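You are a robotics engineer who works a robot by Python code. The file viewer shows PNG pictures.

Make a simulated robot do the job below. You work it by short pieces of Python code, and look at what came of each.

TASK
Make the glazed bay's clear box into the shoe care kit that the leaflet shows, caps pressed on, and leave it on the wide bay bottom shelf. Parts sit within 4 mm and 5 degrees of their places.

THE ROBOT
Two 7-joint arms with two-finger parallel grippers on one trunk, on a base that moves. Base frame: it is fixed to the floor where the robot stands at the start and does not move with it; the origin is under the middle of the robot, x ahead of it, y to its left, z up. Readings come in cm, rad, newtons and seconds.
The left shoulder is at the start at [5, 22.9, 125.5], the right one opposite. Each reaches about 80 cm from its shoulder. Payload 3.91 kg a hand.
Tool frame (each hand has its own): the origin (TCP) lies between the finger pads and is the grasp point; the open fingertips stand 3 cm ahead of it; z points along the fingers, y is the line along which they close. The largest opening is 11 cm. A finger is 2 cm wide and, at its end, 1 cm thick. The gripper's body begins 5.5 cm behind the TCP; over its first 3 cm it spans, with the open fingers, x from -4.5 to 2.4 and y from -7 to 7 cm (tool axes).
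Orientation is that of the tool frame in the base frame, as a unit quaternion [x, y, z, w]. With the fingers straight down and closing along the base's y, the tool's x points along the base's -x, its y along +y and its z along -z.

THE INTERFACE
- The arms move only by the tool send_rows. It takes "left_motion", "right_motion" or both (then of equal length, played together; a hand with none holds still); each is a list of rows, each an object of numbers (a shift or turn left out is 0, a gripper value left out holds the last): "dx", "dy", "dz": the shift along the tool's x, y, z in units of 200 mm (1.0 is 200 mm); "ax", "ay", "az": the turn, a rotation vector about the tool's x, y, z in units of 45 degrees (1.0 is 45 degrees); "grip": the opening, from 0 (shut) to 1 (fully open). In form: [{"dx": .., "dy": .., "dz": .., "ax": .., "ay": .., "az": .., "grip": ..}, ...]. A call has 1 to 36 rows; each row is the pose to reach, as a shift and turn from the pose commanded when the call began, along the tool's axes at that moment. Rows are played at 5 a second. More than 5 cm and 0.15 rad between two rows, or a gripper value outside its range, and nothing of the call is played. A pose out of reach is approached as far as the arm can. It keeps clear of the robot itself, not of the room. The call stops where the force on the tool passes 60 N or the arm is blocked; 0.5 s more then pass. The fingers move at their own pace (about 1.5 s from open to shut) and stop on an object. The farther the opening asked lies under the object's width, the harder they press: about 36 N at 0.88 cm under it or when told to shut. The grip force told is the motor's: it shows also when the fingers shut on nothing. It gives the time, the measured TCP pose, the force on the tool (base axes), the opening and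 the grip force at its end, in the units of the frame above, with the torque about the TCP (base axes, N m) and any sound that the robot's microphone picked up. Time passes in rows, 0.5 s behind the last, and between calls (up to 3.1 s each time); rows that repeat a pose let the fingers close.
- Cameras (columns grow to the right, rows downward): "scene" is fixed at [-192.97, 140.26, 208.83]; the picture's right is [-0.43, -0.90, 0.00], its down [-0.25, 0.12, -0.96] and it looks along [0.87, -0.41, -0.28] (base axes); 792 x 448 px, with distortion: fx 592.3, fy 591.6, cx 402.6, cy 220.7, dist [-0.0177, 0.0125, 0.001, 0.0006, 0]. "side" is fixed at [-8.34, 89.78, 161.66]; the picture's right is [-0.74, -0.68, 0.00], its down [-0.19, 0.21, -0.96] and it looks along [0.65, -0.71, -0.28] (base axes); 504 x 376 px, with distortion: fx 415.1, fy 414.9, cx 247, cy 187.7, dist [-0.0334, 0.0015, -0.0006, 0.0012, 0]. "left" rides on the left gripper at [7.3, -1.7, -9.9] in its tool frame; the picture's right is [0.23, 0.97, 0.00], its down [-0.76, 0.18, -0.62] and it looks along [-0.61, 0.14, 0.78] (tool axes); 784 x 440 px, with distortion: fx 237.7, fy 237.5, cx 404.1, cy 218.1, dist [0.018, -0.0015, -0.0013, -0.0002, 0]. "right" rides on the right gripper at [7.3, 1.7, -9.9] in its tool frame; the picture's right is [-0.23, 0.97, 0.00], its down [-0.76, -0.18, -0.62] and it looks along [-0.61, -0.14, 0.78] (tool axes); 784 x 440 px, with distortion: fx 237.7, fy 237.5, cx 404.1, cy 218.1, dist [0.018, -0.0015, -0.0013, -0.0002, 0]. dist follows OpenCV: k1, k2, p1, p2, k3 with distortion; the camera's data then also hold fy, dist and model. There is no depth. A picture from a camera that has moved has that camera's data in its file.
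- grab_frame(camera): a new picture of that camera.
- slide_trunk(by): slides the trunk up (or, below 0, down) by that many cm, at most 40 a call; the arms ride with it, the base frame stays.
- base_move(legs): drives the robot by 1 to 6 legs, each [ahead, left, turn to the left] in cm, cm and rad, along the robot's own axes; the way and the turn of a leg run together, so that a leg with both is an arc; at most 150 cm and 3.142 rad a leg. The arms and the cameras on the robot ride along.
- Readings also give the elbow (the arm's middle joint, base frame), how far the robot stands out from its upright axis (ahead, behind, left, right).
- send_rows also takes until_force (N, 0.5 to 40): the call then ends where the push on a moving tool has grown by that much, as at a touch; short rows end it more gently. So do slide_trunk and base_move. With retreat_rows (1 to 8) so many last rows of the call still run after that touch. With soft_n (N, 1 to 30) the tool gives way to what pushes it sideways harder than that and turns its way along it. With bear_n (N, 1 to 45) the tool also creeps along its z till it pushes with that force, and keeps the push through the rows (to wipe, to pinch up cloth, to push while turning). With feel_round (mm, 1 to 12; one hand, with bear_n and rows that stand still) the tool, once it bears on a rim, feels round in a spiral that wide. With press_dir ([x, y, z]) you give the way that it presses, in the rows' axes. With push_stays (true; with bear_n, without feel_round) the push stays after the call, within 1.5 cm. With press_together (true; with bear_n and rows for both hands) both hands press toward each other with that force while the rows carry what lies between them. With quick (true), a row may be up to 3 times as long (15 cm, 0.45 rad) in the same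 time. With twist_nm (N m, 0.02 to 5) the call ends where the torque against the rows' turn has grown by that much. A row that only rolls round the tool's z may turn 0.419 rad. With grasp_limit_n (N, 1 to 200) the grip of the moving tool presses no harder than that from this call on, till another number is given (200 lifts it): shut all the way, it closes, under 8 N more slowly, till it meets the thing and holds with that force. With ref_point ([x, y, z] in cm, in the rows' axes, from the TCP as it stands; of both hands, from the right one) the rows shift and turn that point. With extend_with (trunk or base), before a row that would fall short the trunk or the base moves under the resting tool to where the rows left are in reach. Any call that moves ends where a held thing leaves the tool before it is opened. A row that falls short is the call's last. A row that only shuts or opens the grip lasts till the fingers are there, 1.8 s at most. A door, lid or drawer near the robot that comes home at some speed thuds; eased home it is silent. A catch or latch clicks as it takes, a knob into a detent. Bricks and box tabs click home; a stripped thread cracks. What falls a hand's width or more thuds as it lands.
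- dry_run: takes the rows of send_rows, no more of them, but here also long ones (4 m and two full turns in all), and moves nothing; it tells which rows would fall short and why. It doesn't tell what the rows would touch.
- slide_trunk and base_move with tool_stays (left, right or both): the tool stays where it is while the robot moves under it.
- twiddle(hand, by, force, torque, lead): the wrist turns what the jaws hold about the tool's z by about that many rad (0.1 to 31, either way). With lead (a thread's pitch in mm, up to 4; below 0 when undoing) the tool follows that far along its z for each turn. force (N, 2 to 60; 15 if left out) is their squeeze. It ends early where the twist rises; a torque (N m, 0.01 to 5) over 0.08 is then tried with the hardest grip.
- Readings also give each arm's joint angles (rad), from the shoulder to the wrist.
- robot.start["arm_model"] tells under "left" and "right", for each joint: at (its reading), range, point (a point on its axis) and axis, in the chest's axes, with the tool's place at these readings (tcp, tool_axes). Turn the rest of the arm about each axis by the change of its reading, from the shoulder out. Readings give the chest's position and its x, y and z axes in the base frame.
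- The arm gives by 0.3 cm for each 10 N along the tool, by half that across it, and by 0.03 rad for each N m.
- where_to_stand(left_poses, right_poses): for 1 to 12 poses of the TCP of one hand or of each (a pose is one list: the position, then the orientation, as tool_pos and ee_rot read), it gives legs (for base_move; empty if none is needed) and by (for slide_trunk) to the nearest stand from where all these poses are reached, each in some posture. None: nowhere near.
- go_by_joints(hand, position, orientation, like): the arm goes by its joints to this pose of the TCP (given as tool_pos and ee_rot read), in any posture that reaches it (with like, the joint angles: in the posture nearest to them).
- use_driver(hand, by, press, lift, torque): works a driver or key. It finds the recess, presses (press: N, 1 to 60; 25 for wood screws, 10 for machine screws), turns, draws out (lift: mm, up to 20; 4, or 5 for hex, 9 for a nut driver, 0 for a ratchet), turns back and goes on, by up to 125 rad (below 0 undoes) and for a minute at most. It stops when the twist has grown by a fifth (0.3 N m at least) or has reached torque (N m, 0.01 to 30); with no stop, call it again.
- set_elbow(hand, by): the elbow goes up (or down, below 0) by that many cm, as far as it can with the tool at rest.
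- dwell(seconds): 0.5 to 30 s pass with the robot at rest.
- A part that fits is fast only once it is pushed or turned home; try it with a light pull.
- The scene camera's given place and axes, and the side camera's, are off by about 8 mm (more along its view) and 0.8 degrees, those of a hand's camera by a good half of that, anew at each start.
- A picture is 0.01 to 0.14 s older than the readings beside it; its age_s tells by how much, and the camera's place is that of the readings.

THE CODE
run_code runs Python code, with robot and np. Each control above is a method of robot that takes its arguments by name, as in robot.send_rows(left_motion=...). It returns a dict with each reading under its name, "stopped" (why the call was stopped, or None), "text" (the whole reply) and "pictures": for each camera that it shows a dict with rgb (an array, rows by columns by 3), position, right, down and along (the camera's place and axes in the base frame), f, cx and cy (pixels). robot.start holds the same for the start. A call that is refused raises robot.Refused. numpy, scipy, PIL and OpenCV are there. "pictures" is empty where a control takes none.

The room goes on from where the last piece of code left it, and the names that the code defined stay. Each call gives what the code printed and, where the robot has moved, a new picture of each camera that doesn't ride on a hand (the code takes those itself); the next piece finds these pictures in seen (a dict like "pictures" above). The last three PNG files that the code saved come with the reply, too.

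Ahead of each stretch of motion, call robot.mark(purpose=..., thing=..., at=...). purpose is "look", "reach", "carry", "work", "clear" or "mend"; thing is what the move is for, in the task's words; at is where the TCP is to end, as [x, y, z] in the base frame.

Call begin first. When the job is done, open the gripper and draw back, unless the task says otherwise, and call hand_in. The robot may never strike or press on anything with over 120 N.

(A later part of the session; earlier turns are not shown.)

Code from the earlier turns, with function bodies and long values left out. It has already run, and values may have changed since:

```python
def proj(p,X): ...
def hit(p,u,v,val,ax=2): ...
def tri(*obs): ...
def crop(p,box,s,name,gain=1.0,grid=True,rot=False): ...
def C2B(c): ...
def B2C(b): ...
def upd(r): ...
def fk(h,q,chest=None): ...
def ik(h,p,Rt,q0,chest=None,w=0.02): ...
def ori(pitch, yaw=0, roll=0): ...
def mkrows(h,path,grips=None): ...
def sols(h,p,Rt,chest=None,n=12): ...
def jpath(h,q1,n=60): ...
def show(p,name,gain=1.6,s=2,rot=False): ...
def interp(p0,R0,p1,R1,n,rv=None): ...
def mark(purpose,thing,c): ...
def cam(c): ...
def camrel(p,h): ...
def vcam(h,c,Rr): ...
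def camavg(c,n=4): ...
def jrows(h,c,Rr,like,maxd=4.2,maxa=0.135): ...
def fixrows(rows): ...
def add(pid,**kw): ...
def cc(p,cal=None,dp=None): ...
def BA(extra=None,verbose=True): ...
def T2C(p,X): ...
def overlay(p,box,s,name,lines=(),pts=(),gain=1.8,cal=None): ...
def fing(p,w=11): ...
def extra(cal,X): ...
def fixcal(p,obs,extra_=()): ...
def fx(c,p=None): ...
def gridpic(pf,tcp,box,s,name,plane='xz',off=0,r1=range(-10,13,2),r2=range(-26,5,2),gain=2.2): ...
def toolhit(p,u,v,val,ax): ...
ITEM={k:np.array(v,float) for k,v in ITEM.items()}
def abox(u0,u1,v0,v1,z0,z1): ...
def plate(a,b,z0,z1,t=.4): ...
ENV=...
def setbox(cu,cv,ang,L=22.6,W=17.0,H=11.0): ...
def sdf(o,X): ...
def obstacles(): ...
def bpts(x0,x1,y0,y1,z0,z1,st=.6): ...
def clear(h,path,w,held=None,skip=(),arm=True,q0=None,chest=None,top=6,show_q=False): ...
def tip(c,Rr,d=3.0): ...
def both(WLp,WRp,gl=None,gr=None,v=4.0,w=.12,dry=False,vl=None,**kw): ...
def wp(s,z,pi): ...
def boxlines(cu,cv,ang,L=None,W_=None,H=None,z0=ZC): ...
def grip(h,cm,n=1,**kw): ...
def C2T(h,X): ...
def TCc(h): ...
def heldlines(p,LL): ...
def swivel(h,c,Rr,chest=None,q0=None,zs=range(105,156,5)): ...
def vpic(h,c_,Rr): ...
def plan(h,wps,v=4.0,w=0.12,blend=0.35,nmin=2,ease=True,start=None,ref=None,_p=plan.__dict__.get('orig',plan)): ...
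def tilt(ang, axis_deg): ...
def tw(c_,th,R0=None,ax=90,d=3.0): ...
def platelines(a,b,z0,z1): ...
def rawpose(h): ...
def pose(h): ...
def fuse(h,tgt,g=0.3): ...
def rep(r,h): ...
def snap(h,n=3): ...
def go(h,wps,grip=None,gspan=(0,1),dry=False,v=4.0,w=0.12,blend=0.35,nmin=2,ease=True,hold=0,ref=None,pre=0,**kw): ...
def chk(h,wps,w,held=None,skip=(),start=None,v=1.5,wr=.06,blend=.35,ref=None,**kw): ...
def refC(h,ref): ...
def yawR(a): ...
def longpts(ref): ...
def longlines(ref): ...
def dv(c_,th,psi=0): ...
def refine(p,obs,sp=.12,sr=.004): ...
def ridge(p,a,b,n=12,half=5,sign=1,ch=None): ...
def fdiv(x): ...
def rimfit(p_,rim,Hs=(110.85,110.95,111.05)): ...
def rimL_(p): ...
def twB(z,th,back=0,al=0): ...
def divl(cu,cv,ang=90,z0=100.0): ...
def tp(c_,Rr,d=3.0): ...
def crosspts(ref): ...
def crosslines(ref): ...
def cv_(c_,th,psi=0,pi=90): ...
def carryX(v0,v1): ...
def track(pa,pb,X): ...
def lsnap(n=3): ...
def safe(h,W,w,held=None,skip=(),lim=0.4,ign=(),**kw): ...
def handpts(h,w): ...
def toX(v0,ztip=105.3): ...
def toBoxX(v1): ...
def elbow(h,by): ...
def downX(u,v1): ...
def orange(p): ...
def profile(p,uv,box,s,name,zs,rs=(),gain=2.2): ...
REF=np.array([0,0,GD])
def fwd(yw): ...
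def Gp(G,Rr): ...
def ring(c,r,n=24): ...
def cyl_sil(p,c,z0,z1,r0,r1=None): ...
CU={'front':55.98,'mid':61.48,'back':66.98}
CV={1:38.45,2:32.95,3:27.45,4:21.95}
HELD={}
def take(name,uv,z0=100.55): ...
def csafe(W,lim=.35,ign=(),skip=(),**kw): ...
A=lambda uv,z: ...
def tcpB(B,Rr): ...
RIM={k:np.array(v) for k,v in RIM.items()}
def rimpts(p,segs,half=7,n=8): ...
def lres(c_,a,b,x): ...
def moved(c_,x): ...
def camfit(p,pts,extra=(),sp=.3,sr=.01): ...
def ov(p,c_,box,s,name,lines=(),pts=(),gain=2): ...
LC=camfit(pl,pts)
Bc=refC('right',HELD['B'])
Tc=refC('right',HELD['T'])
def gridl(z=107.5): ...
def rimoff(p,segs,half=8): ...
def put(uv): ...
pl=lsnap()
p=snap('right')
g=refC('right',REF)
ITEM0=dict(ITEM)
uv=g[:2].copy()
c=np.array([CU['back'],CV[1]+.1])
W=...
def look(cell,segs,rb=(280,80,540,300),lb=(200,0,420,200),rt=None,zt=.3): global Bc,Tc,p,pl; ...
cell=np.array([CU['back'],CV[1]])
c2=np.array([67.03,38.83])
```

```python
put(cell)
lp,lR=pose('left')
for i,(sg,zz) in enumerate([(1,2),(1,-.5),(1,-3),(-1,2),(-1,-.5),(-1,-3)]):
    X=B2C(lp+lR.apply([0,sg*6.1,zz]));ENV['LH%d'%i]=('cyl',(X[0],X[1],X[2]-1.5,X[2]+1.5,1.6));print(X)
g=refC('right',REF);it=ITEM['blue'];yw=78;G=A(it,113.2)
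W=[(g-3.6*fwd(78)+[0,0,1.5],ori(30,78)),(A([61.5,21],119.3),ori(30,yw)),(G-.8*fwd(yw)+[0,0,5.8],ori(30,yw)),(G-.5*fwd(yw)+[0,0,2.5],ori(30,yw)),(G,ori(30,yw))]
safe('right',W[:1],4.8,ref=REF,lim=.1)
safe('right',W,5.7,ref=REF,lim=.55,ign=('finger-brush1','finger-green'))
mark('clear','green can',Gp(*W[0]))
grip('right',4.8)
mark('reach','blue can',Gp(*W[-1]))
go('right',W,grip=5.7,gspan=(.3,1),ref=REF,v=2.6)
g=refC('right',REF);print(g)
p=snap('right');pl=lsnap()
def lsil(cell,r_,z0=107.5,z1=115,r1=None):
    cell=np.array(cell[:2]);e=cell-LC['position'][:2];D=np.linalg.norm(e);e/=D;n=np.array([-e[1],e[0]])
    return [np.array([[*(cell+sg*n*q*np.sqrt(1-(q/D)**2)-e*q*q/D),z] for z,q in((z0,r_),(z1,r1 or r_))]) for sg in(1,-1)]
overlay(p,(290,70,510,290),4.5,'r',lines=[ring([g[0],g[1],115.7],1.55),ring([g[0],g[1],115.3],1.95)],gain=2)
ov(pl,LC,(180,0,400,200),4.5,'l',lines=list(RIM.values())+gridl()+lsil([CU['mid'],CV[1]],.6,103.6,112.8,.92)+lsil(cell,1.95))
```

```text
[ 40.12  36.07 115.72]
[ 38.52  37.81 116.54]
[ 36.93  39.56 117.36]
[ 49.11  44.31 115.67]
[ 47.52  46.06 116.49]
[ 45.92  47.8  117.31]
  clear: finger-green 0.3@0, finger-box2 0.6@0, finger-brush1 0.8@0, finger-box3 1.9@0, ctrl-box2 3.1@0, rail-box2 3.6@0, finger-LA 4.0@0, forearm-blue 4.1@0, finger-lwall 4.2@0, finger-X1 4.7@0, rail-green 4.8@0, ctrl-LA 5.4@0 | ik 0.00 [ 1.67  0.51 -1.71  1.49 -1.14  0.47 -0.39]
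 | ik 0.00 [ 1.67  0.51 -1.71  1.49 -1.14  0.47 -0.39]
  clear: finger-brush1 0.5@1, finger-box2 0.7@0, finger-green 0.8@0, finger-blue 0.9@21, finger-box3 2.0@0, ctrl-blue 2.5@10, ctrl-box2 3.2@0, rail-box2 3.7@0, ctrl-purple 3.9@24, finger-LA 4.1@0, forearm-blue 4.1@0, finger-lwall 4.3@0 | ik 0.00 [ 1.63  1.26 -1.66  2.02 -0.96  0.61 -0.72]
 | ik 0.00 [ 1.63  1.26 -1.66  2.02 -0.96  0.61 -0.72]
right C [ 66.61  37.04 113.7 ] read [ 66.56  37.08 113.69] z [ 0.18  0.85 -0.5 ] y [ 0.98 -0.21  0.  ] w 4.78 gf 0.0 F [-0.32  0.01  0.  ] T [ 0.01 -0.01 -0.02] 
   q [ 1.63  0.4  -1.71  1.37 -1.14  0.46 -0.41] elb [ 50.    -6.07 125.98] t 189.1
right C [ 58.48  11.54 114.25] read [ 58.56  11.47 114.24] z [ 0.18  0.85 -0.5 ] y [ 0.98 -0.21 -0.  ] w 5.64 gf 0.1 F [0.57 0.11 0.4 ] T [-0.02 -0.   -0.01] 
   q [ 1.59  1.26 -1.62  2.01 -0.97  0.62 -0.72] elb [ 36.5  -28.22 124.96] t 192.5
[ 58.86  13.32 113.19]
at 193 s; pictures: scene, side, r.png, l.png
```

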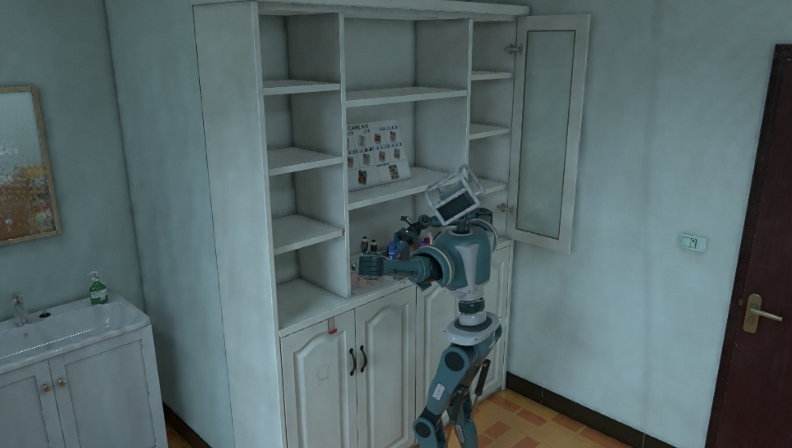

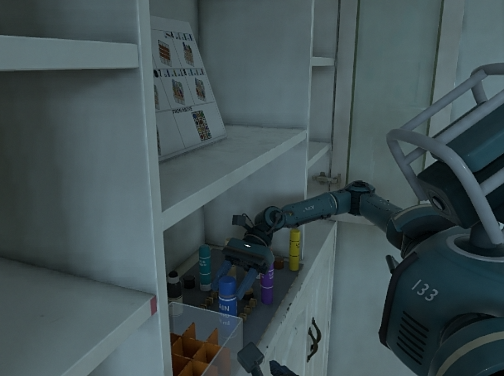

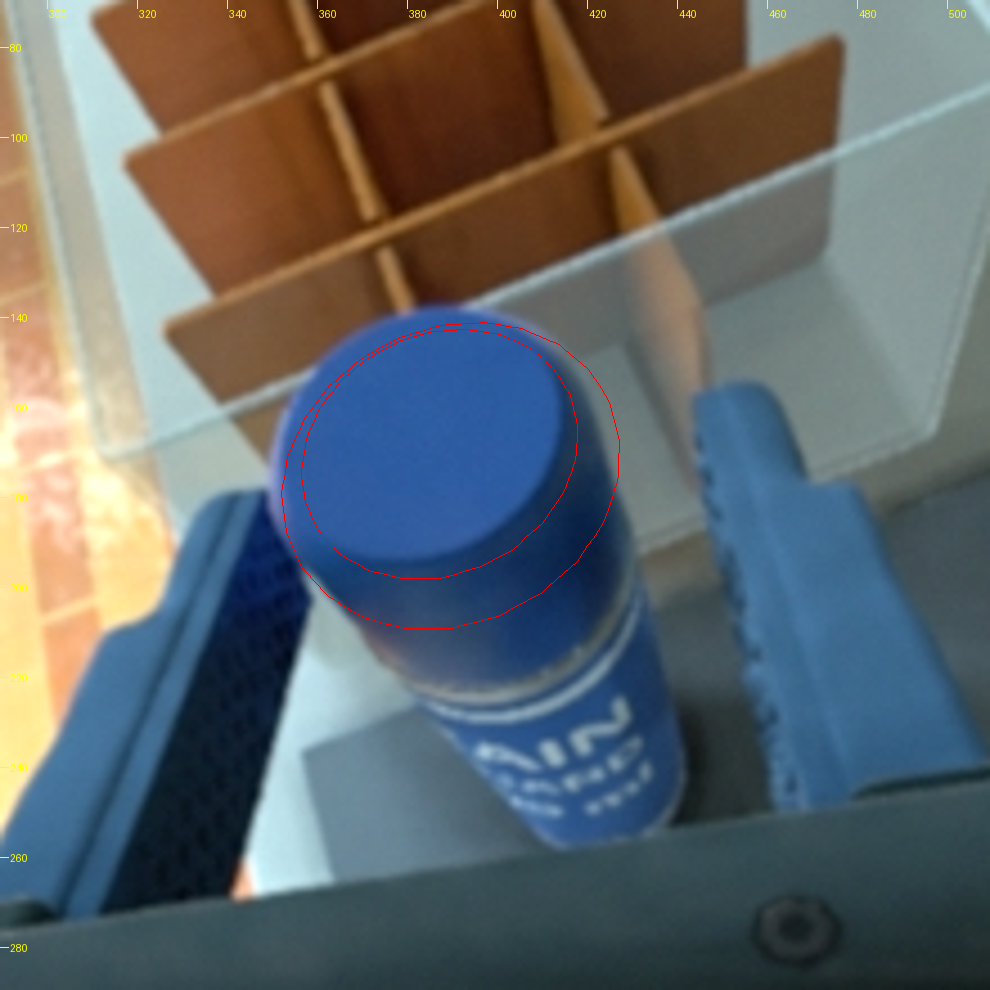

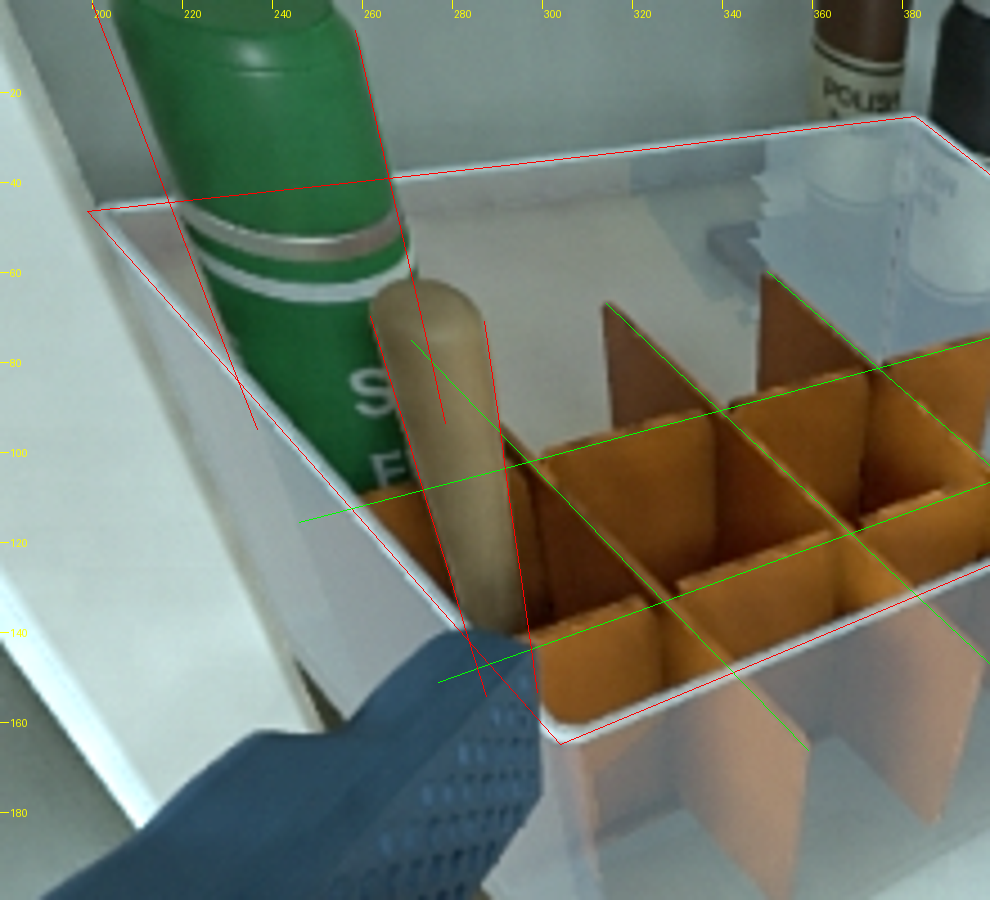

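```python
grip('right',0,grasp_limit_n=25)
p=snap('right');g=refC('right',REF)
uv=g[:2]+.17*fwd(78)[:2]
overlay(p,(320,110,480,280),6,'r',lines=[ring(A(uv,115.7),1.55),(ring(A(uv,112.0),1.95),(255,255,0))]+cyl_sil(p,uv,100.55,115.3,1.95),gain=2)
take('blue',uv);cell=np.array([CU['front'],CV[1]]);c=cell+[0,.3]
W=[(A(uv,108.6),ori(28,78)),(A(uv+[-.1,.4],112.6),ori(17,78)),(A([57.3,22.5],112.4),ori(17,78)),(A([56.1,32],111.0),ori(22,78)),(A(c+[0,-.2],109.5),ori(29.5,78)),(A(c,108),ori(30,78))]
csafe(W+[(A(c,100.1),ori(30,78))],lim=.3)
```

```text
right C [ 58.48  11.54 114.25] read [ 58.5   11.52 114.27] z [ 0.18  0.85 -0.5 ] y [ 0.98 -0.21 -0.  ] w 3.87 gf 23.3 F [-0.08  1.21 -0.1 ] T [0. 0. 0.] 
   q [ 1.6   1.26 -1.62  2.01 -0.97  0.62 -0.72] elb [ 36.5  -28.22 124.96] t 193.7
  clear: held-counter 0.1@33, held-LB 0.4@27, held-box3 0.4@27, finger-box0 0.5@33, held-box0 0.7@32, held-mat 0.8@0, cam-shelf 0.8@9, held-X1 0.9@33, held-box1 1.1@13, forearm-shelf 1.2@29, finger-brush1 1.5@33, finger-box3 1.7@33 | ik 0.00 [ 1.85  0.45 -1.95  1.84 -1.95  0.27  0.63]
 | ik 0.00 [ 1.85  0.45 -1.95  1.84 -1.95  0.27  0.63]
at 194 s; pictures: scene, side, r.png
```

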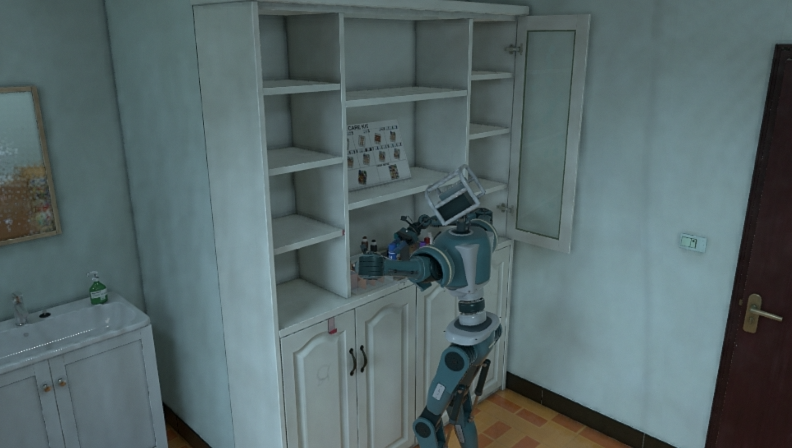

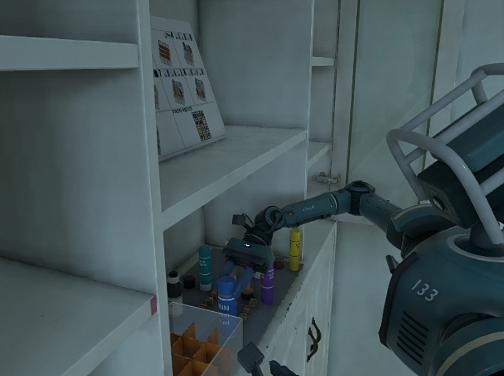

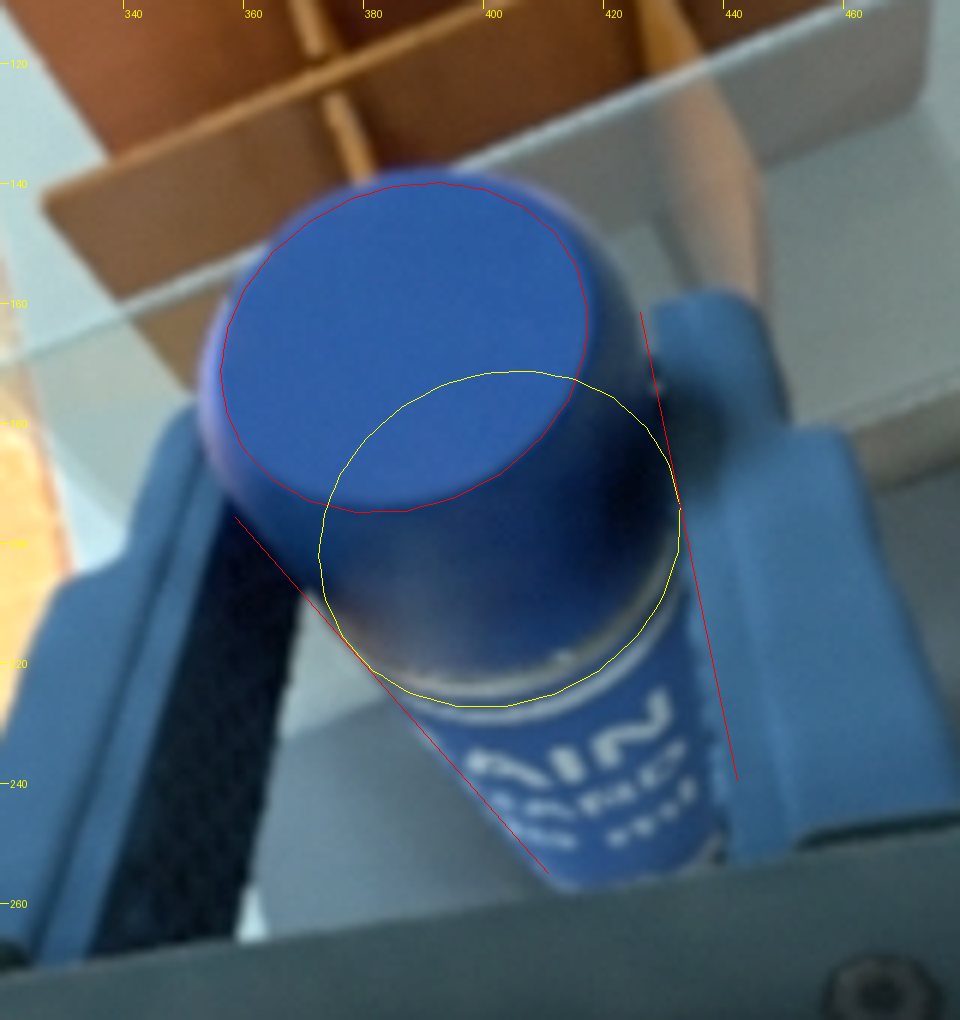

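```python
yp=62
W=[(A(uv,108.6),ori(28,78)),(A(uv+[-.1,.4],112.6),ori(16,76)),(A([57.3,22.5],112.4),ori(16,70)),(A([56.1,32],111.0),ori(22,64)),(A(c+[0,-.2],109.5),ori(29.5,yp)),(A(c,108),ori(30,yp))]
csafe(W+[(A(c,100.1),ori(30,yp))],lim=.3)
mark('carry','blue can',tcpB(A(c,100.05),ori(30,yp)))
go('right',W,ref=HELD['B'],v=2.2,w=.08)
look(cell,[('left',.5,.9)],rb=(300,110,580,320),lb=(220,0,440,200),rt=1.55,zt=0)
```

```text
clear: held-counter 0.1@33, held-LB 0.4@28, held-box3 0.4@28, finger-box0 0.5@33, held-box0 0.7@32, held-mat 0.8@0, held-X1 0.9@33, held-box1 1.1@14, cam-shelf 1.1@10, finger-box3 1.1@33, finger-brush1 1.4@33, ctrl-box0 1.9@33 | ik 0.00 [ 1.62  0.45 -1.66  1.96 -2.42  0.75  1.07]
 | ik 0.00 [ 1.62  0.45 -1.66  1.96 -2.42  0.75  1.07]
right C [ 55.01  36.98 121.76] read [ 54.95  36.99 121.9 ] z [ 0.41  0.77 -0.5 ] y [ 0.88 -0.47 -0.  ] w 3.87 gf 23.2 F [ 0.53  0.55 -1.4 ] T [-0.04  0.   -0.01] 
   q [ 1.88  0.44 -1.68  1.93 -2.13  0.71  1.02] elb [ 48.41  -7.71 132.88] t 198.3
B [ 55.95  38.76 108.06] T [ 55.94  38.74 123.19]
rim offsets {'left': (0.45, 0.48)}
at 198 s; pictures: scene, side, r.png, l.png
```

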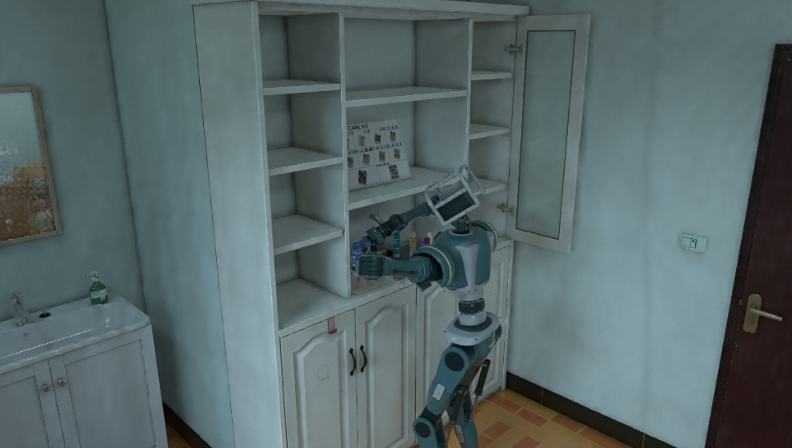

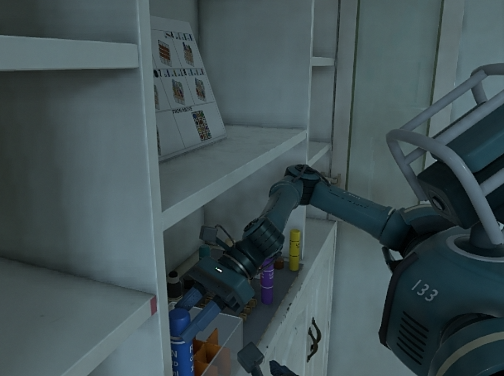

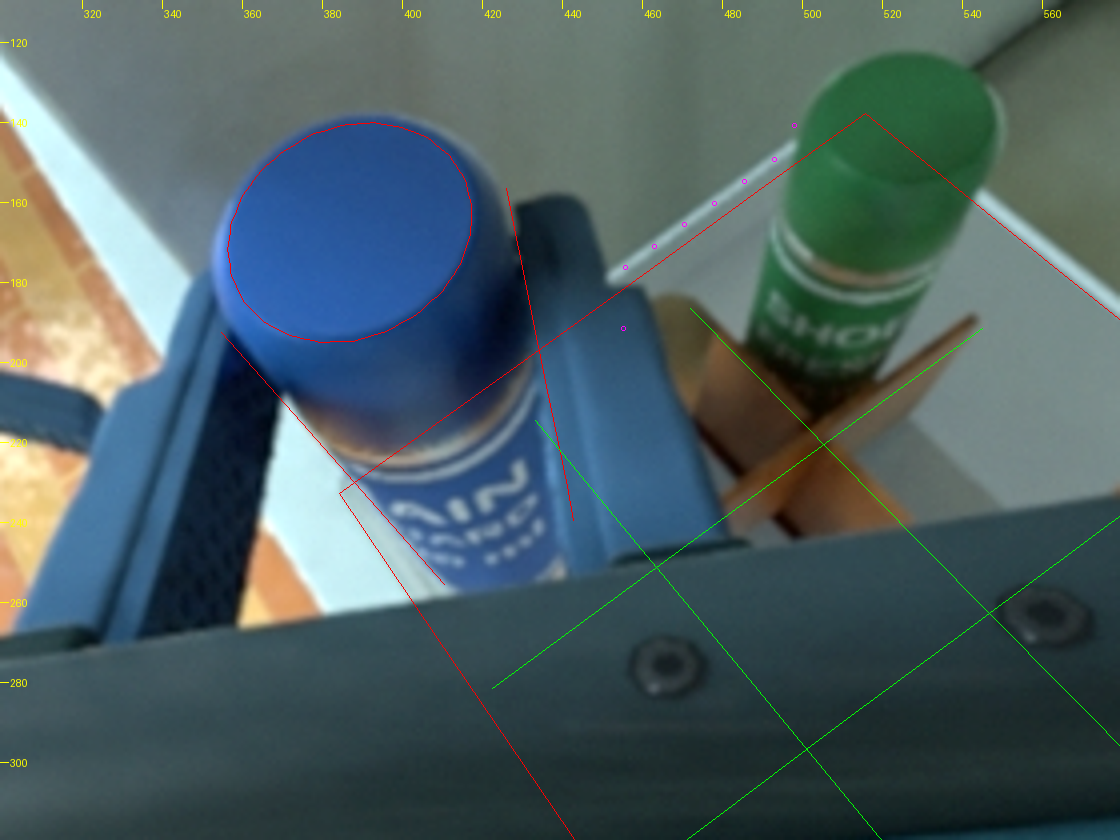

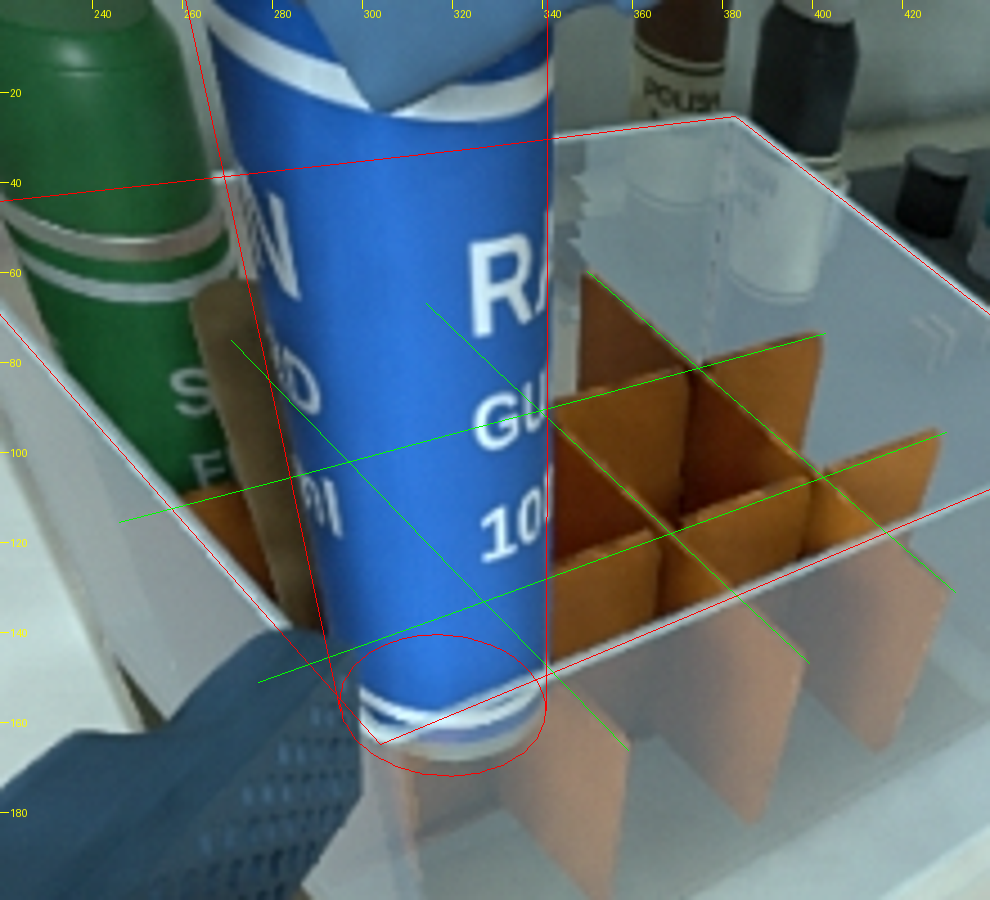

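```python
c2=np.array([56.06,38.9])
go('right',[(A(c2,107.4),ori(30,yp)),(A(c2,99.8),ori(30,yp))],ref=HELD['B'],v=.5,ease=False,until_force=2.5)
look(cell,[('left',.4,.75),('back',.45,.7)],rb=(320,60,620,300),lb=(220,0,440,240),rt=1.55,zt=0)
```

```text
right C [ 55.15  37.12 113.83] read [ 55.21  37.1  113.83] z [ 0.41  0.77 -0.5 ] y [ 0.88 -0.47 -0.  ] w 3.87 gf 22.6 F [ 0.09 -0.89 -0.3 ] T [ 0.01 -0.03  0.02] 
   q [ 1.69  0.43 -1.74  1.95 -2.43  0.69  1.13] elb [ 49.7   -7.45 127.68] t 202.5
  >> stopped in row 17 (right hand): the force on the tool changed by as much as was asked; the commanded pose now lies on the row's line, as far along as the tool got
B [ 56.08  38.91 100.14] T [ 56.08  38.88 115.27]
rim offsets {'left': (0.34, 0.0), 'back': (0.06, 0.01)}
at 202 s; pictures: scene, side, r.png, l.png
```

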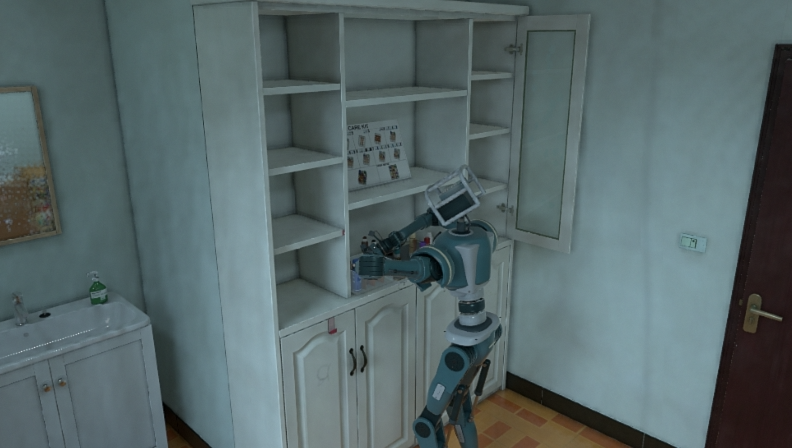

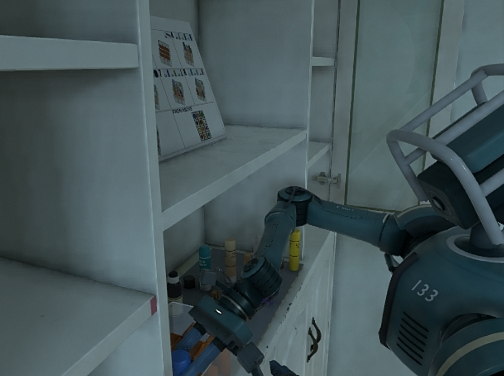

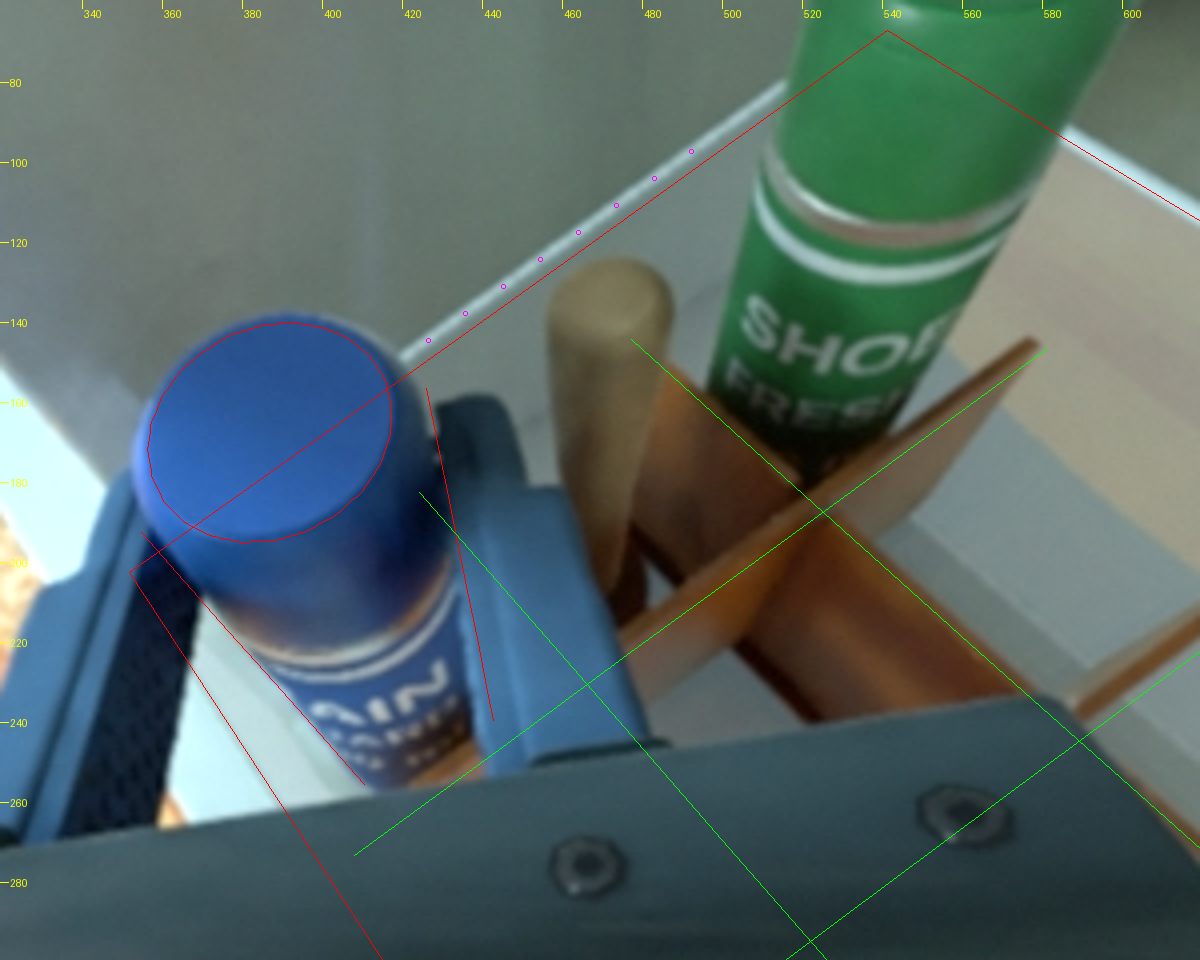

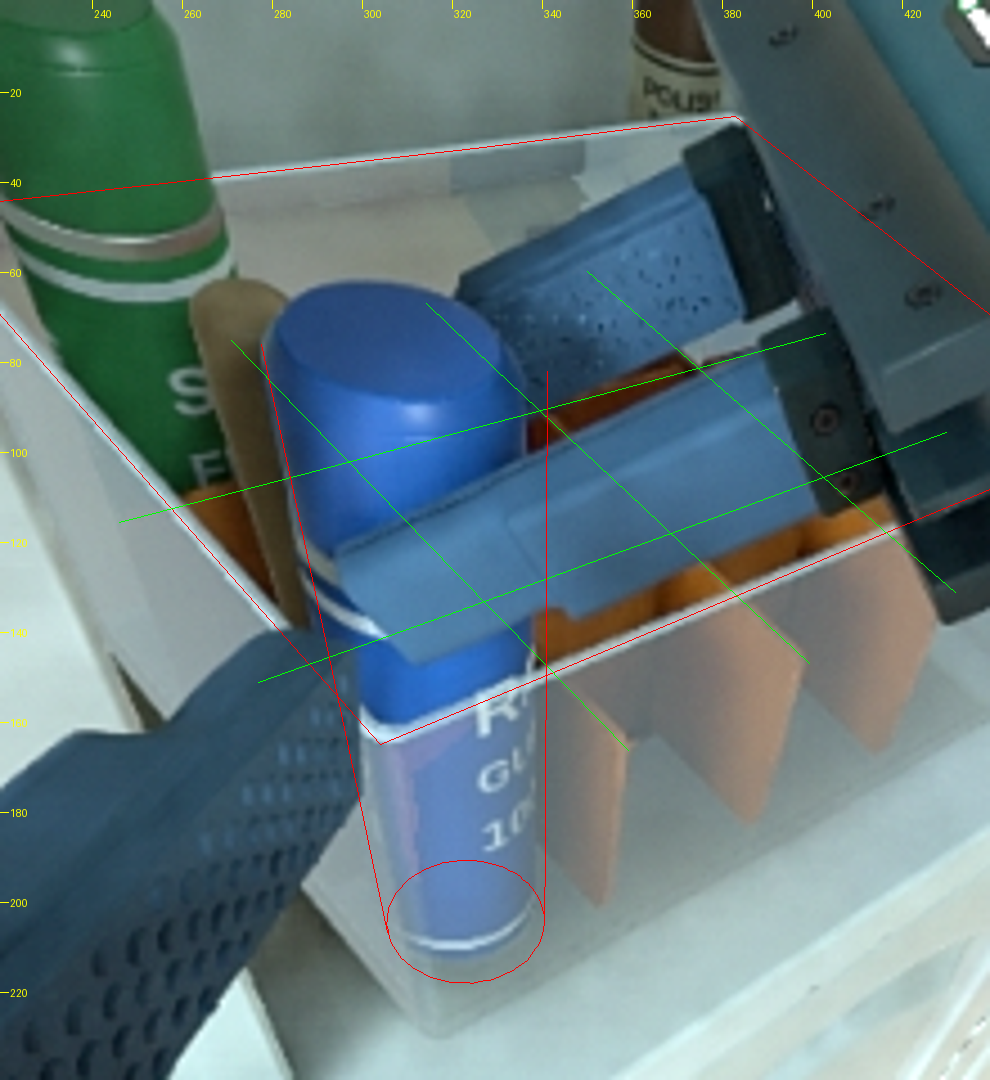

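```python
put(cell+[.04,.11])
g=refC('right',REF);it=ITEM['white'];yw=15;G=A(it,113.05)
W=[(g-3.8*fwd(yp)+[0,0,1.6],ori(30,yp)),(A([55,20],117.5),ori(30,60)),(A([58,-2],117.8),ori(30,42)),(G-2.0*fwd(yw)+[0,0,4.2],ori(30,yw+3)),(G-1.2*fwd(yw)+[0,0,1.8],ori(30,yw)),(G,ori(30,yw))]
safe('right',W[:1],4.8,ref=REF,lim=.1)
safe('right',W,4.6,ref=REF,lim=.45,ign=('finger-blue',))
mark('clear','blue can',Gp(*W[0]))
grip('right',4.8)
mark('reach','white polish bottle',Gp(*W[-1]))
go('right',W,grip=4.4,gspan=(.3,1),ref=REF,v=3.2)
g=refC('right',REF);print(g)
p=snap('right');pl=lsnap()
def botl(uv,dz=0,top=113.95): return [ring(A(uv,top+dz),.8),(ring(A(uv,113.1+dz),1.25),(255,255,0)),(ring(A(uv,111.7+dz),1.3),(0,255,0)),(ring(A(uv,110.5+dz),1.8),(0,255,255))]
overlay(p,(320,110,480,280),6,'r',lines=botl(g)+cyl_sil(p,g,100.55,110.5,1.8),gain=1.5)
ov(pl,LC,(180,0,400,240),4,'l',lines=list(RIM.values())+gridl()+lsil([CU['front'],CV[1]],1.95,100.3,114.7))
```

```text
clear: finger-blue 0.3@0, finger-box0 0.8@0, finger-box3 1.4@0, finger-brush1 1.4@0, ctrl-box0 2.1@0, finger-lwall 3.5@0, rail-box0 3.8@0, finger-LH3 3.9@0, finger-LB 4.1@0, finger-X1 4.4@0, rail-blue 5.1@0, finger-green 5.7@0 | ik 0.00 [ 1.74  0.54 -1.72  2.09 -2.4   0.74  1.14]
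 | ik 0.00 [ 1.74  0.54 -1.72  2.09 -2.4   0.74  1.14]
  clear: finger-blue 0.2@0, finger-white 0.6@42, finger-box0 0.8@0, finger-white_n 1.1@41, finger-box3 1.5@0, finger-brush1 1.5@0, rail-yellow 1.7@42, finger-red 2.1@42, ctrl-box0 2.2@0, ctrl-yellow 2.3@42, finger-brush2 3.0@28, finger-purple 3.1@31 | ik 0.00 [ 2.    1.94 -1.91  2.18 -1.96  0.69  0.34]
 | ik 0.00 [ 2.    1.94 -1.91  2.18 -1.96  0.69  0.34]
right C [ 55.15  37.12 113.83] read [ 55.2   37.12 113.83] z [ 0.41  0.77 -0.5 ] y [ 0.88 -0.47 -0.  ] w 4.77 gf 0.0 F [-0.14  0.48 -0.6 ] T [-0.01  0.   -0.01] 
   q [ 1.68  0.43 -1.73  1.95 -2.44  0.71  1.15] elb [ 49.98  -7.07 127.17] t 203.0
right C [ 60.61 -16.89 114.15] read [ 60.54 -16.94 114.26] z [ 0.84  0.22 -0.5 ] y [ 0.26 -0.97  0.  ] w 4.38 gf 0.0 F [ 0.37 -0.14  0.  ] T [ 0.02 -0.02 -0.01] 
   q [ 2.    1.94 -1.9   2.19 -1.96  0.7   0.34] elb [ 17.29 -32.9  119.61] t 207.7
[ 62.37 -16.42 113.1 ]
at 208 s; pictures: scene, side, r.png, l.png
```

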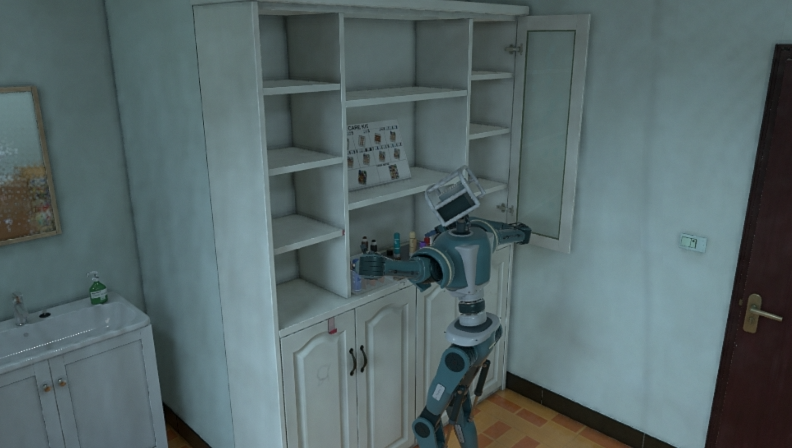

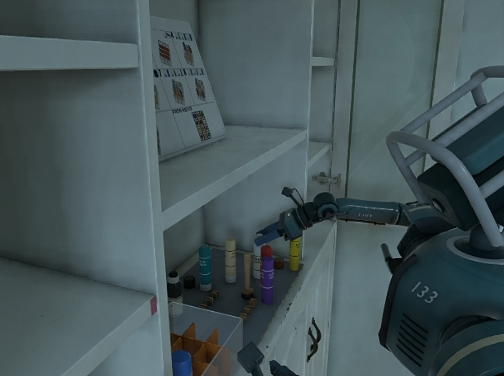

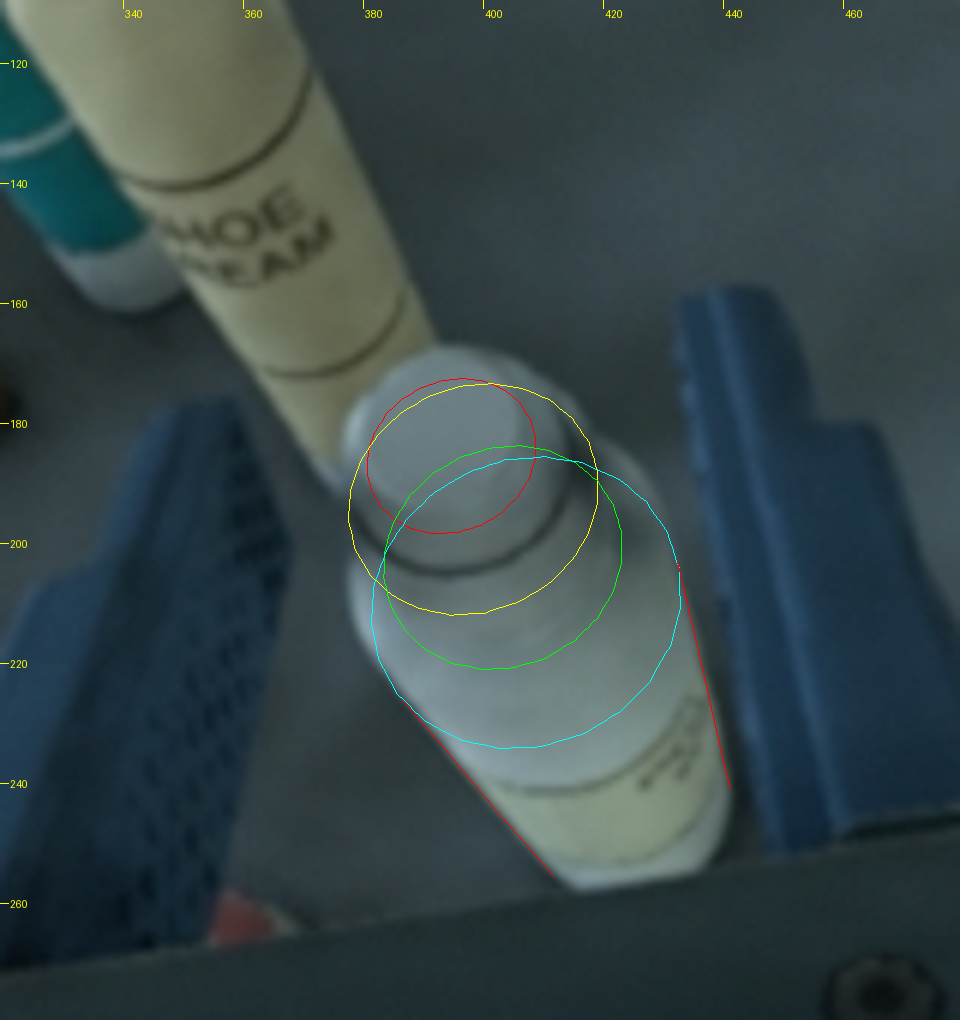

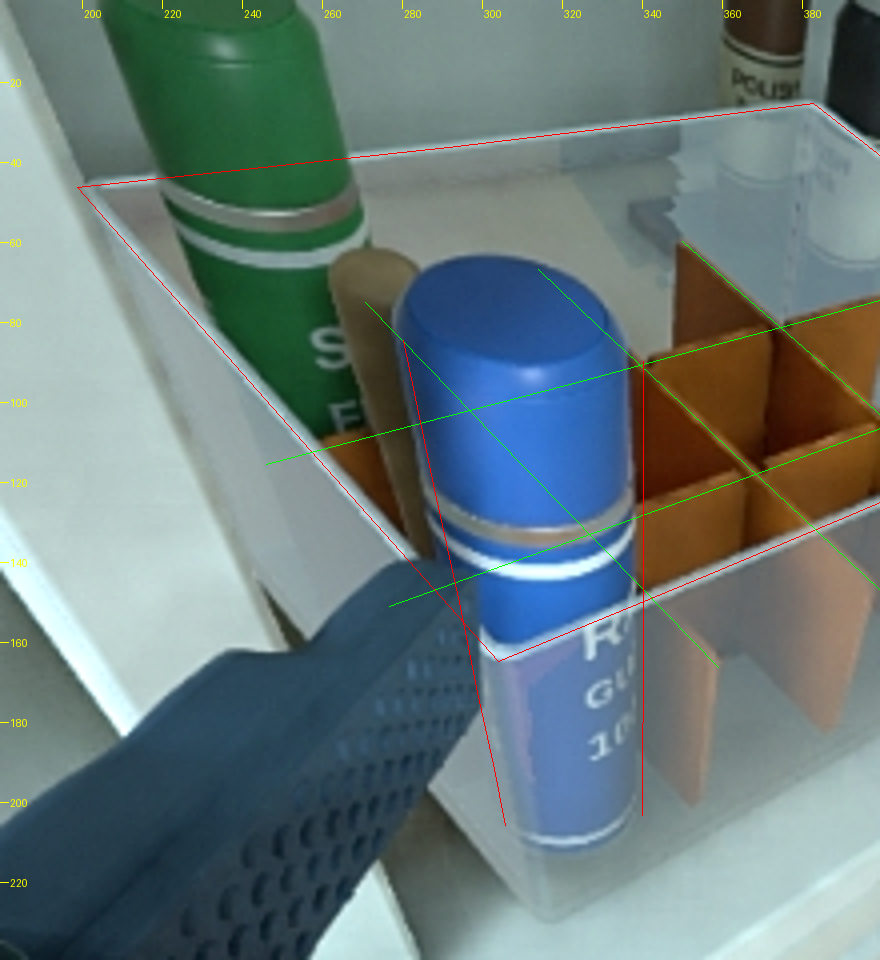

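```python
grip('right',0,grasp_limit_n=22)
p=snap('right');g=refC('right',REF)
uv=g[:2]+.1*fwd(15)[:2]
overlay(p,(330,130,470,280),7,'r',lines=[ring(A(uv,114.05),.75),(ring(A(uv,113.25),1.12),(255,255,0))]+cyl_sil(p,uv,100.55,110.5,1.8),gain=2)
s=fx('side');crop(s,(220,190,330,300),8,'s',gain=2.2)
```

```text
right C [ 60.61 -16.89 114.15] read [ 60.48 -16.7  114.27] z [ 0.84  0.22 -0.5 ] y [ 0.26 -0.97  0.  ] w 2.53 gf 20.3 F [0.33 0.3  2.5 ] T [ 0.05 -0.13  0.  ] 
   q [ 2.    1.94 -1.9   2.19 -1.96  0.7   0.34] elb [ 17.27 -33.08 119.71] t 208.8
at 209 s; pictures: scene, side, r.png, s.png
```

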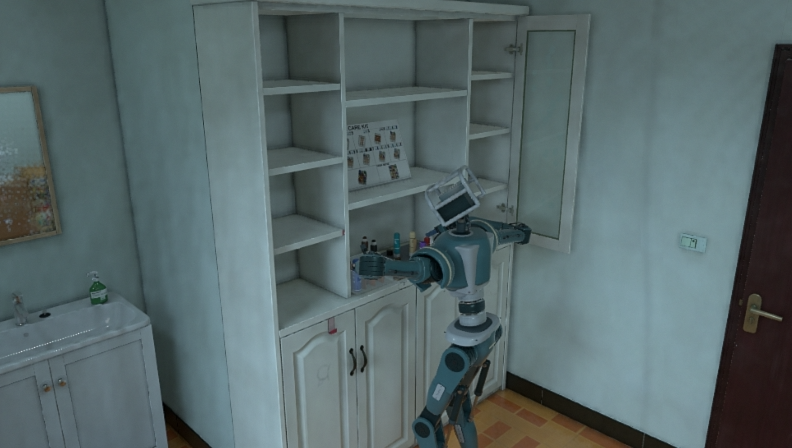

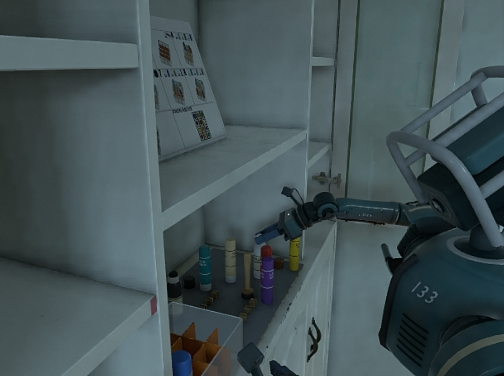

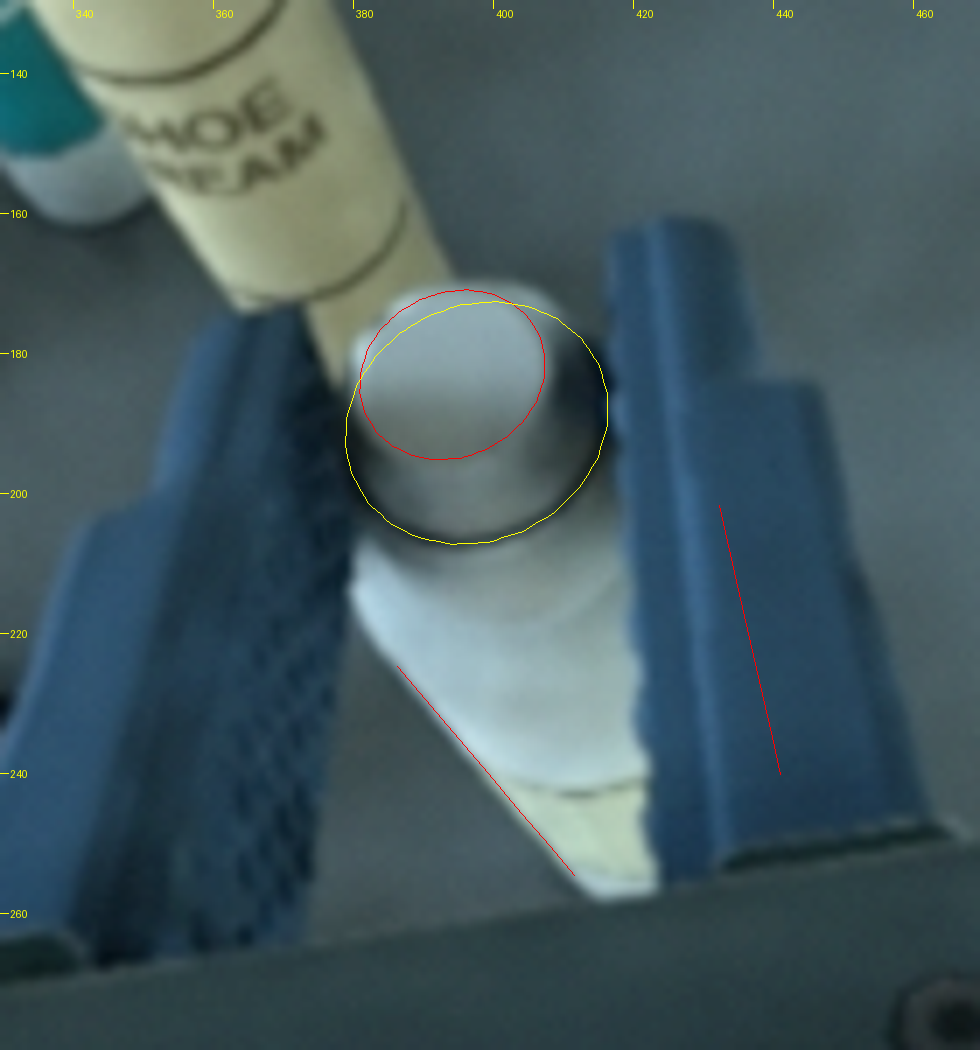

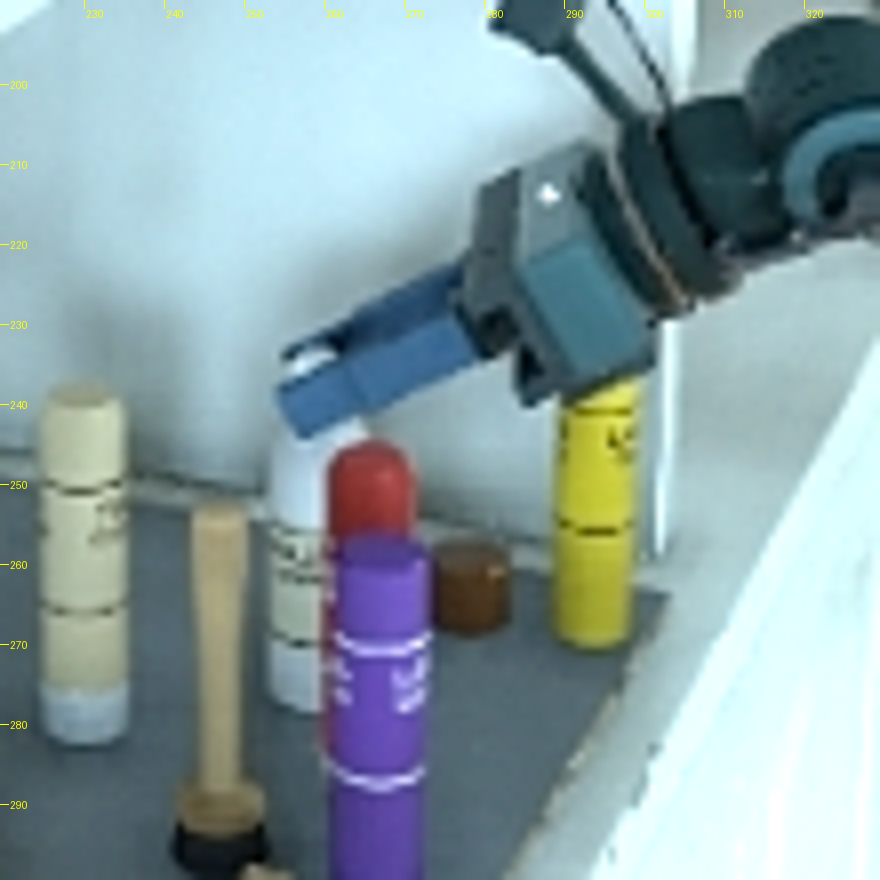

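```python
ITEM['white'][2]=114.05
take('white',uv);HELD['r']=1.8;cell=np.array([CU['back'],CV[2]]);c=cell+[0.03,.3];yp=75
W=[(A(uv+[.2,.3],104.3),ori(29,17)),(A([63.7,-10.4],106),ori(27,32)),(A([67,-3.5],108),ori(24,48)),(A([66.3,10],112.3),ori(17,68)),(A([66.5,21.5],112.4),ori(17,yp)),(A([66.9,28.5],110.8),ori(23,yp)),(A(c+[0,-.2],109.5),ori(29.5,yp)),(A(c,108),ori(30,yp))]
csafe(W+[(A(c,100.1),ori(30,yp))],lim=.3)
mark('carry','white polish bottle',tcpB(A(c,100.05),ori(30,yp)))
go('right',W,ref=HELD['B'],v=2.4,w=.09)
look(cell,[('left',.05,.3)],rb=(240,110,520,320),lb=(230,0,450,200),rt=.75,zt=0)
```

```text
clear: forearm-shelf -0.4@38, held-counter 0.1@45, finger-box2 0.5@45, held-X1 0.5@44, held-box2 0.8@44, held-mat 0.8@0, held-box1 1.0@29, held-LA 1.0@39, cam-shelf 1.1@28, held-X2 1.1@40, held-green 1.4@41, held-beige 1.8@8 | ik 0.00 [ 1.88  0.51 -2.06  1.55 -0.66  0.26 -0.69]
 | ik 0.00 [ 1.88  0.51 -2.06  1.55 -0.66  0.26 -0.69]
Traceback (most recent call last):
  File "code112", line 4, in <module>
    csafe(W+[(A(c,100.1),ori(30,yp))],lim=.3)
    ~~~~~^^^^^^^^^^^^^^^^^^^^^^^^^^^^^^^^^^^^
  File "code95", line 11, in csafe
    def csafe(W,lim=.35,ign=(),skip=(),**kw): safe('right',W,ST['right_width'],held=HELD['pts'],ref=HELD['B'],lim=lim,ign=('held-mat','held-counter')+tuple(ign),skip=skip,**kw)
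                                              ~~~~^^^^^^^^^^^^^^^^^^^^^^^^^^^^^^^^^^^^^^^^^^^^^^^^^^^^^^^^^^^^^^^^^^^^^^^^^^^^^^^^^^^^^^^^^^^^^^^^^^^^^^^^^^^^^^^^^^^^^^^^^^^^^^
  File "code72", line 11, in safe
    assert not bad,bad
           ^^^^^^^
AssertionError: [['forearm-shelf', '-0.4@38']]
at 209 s; pictures: none, as the robot has not moved
```

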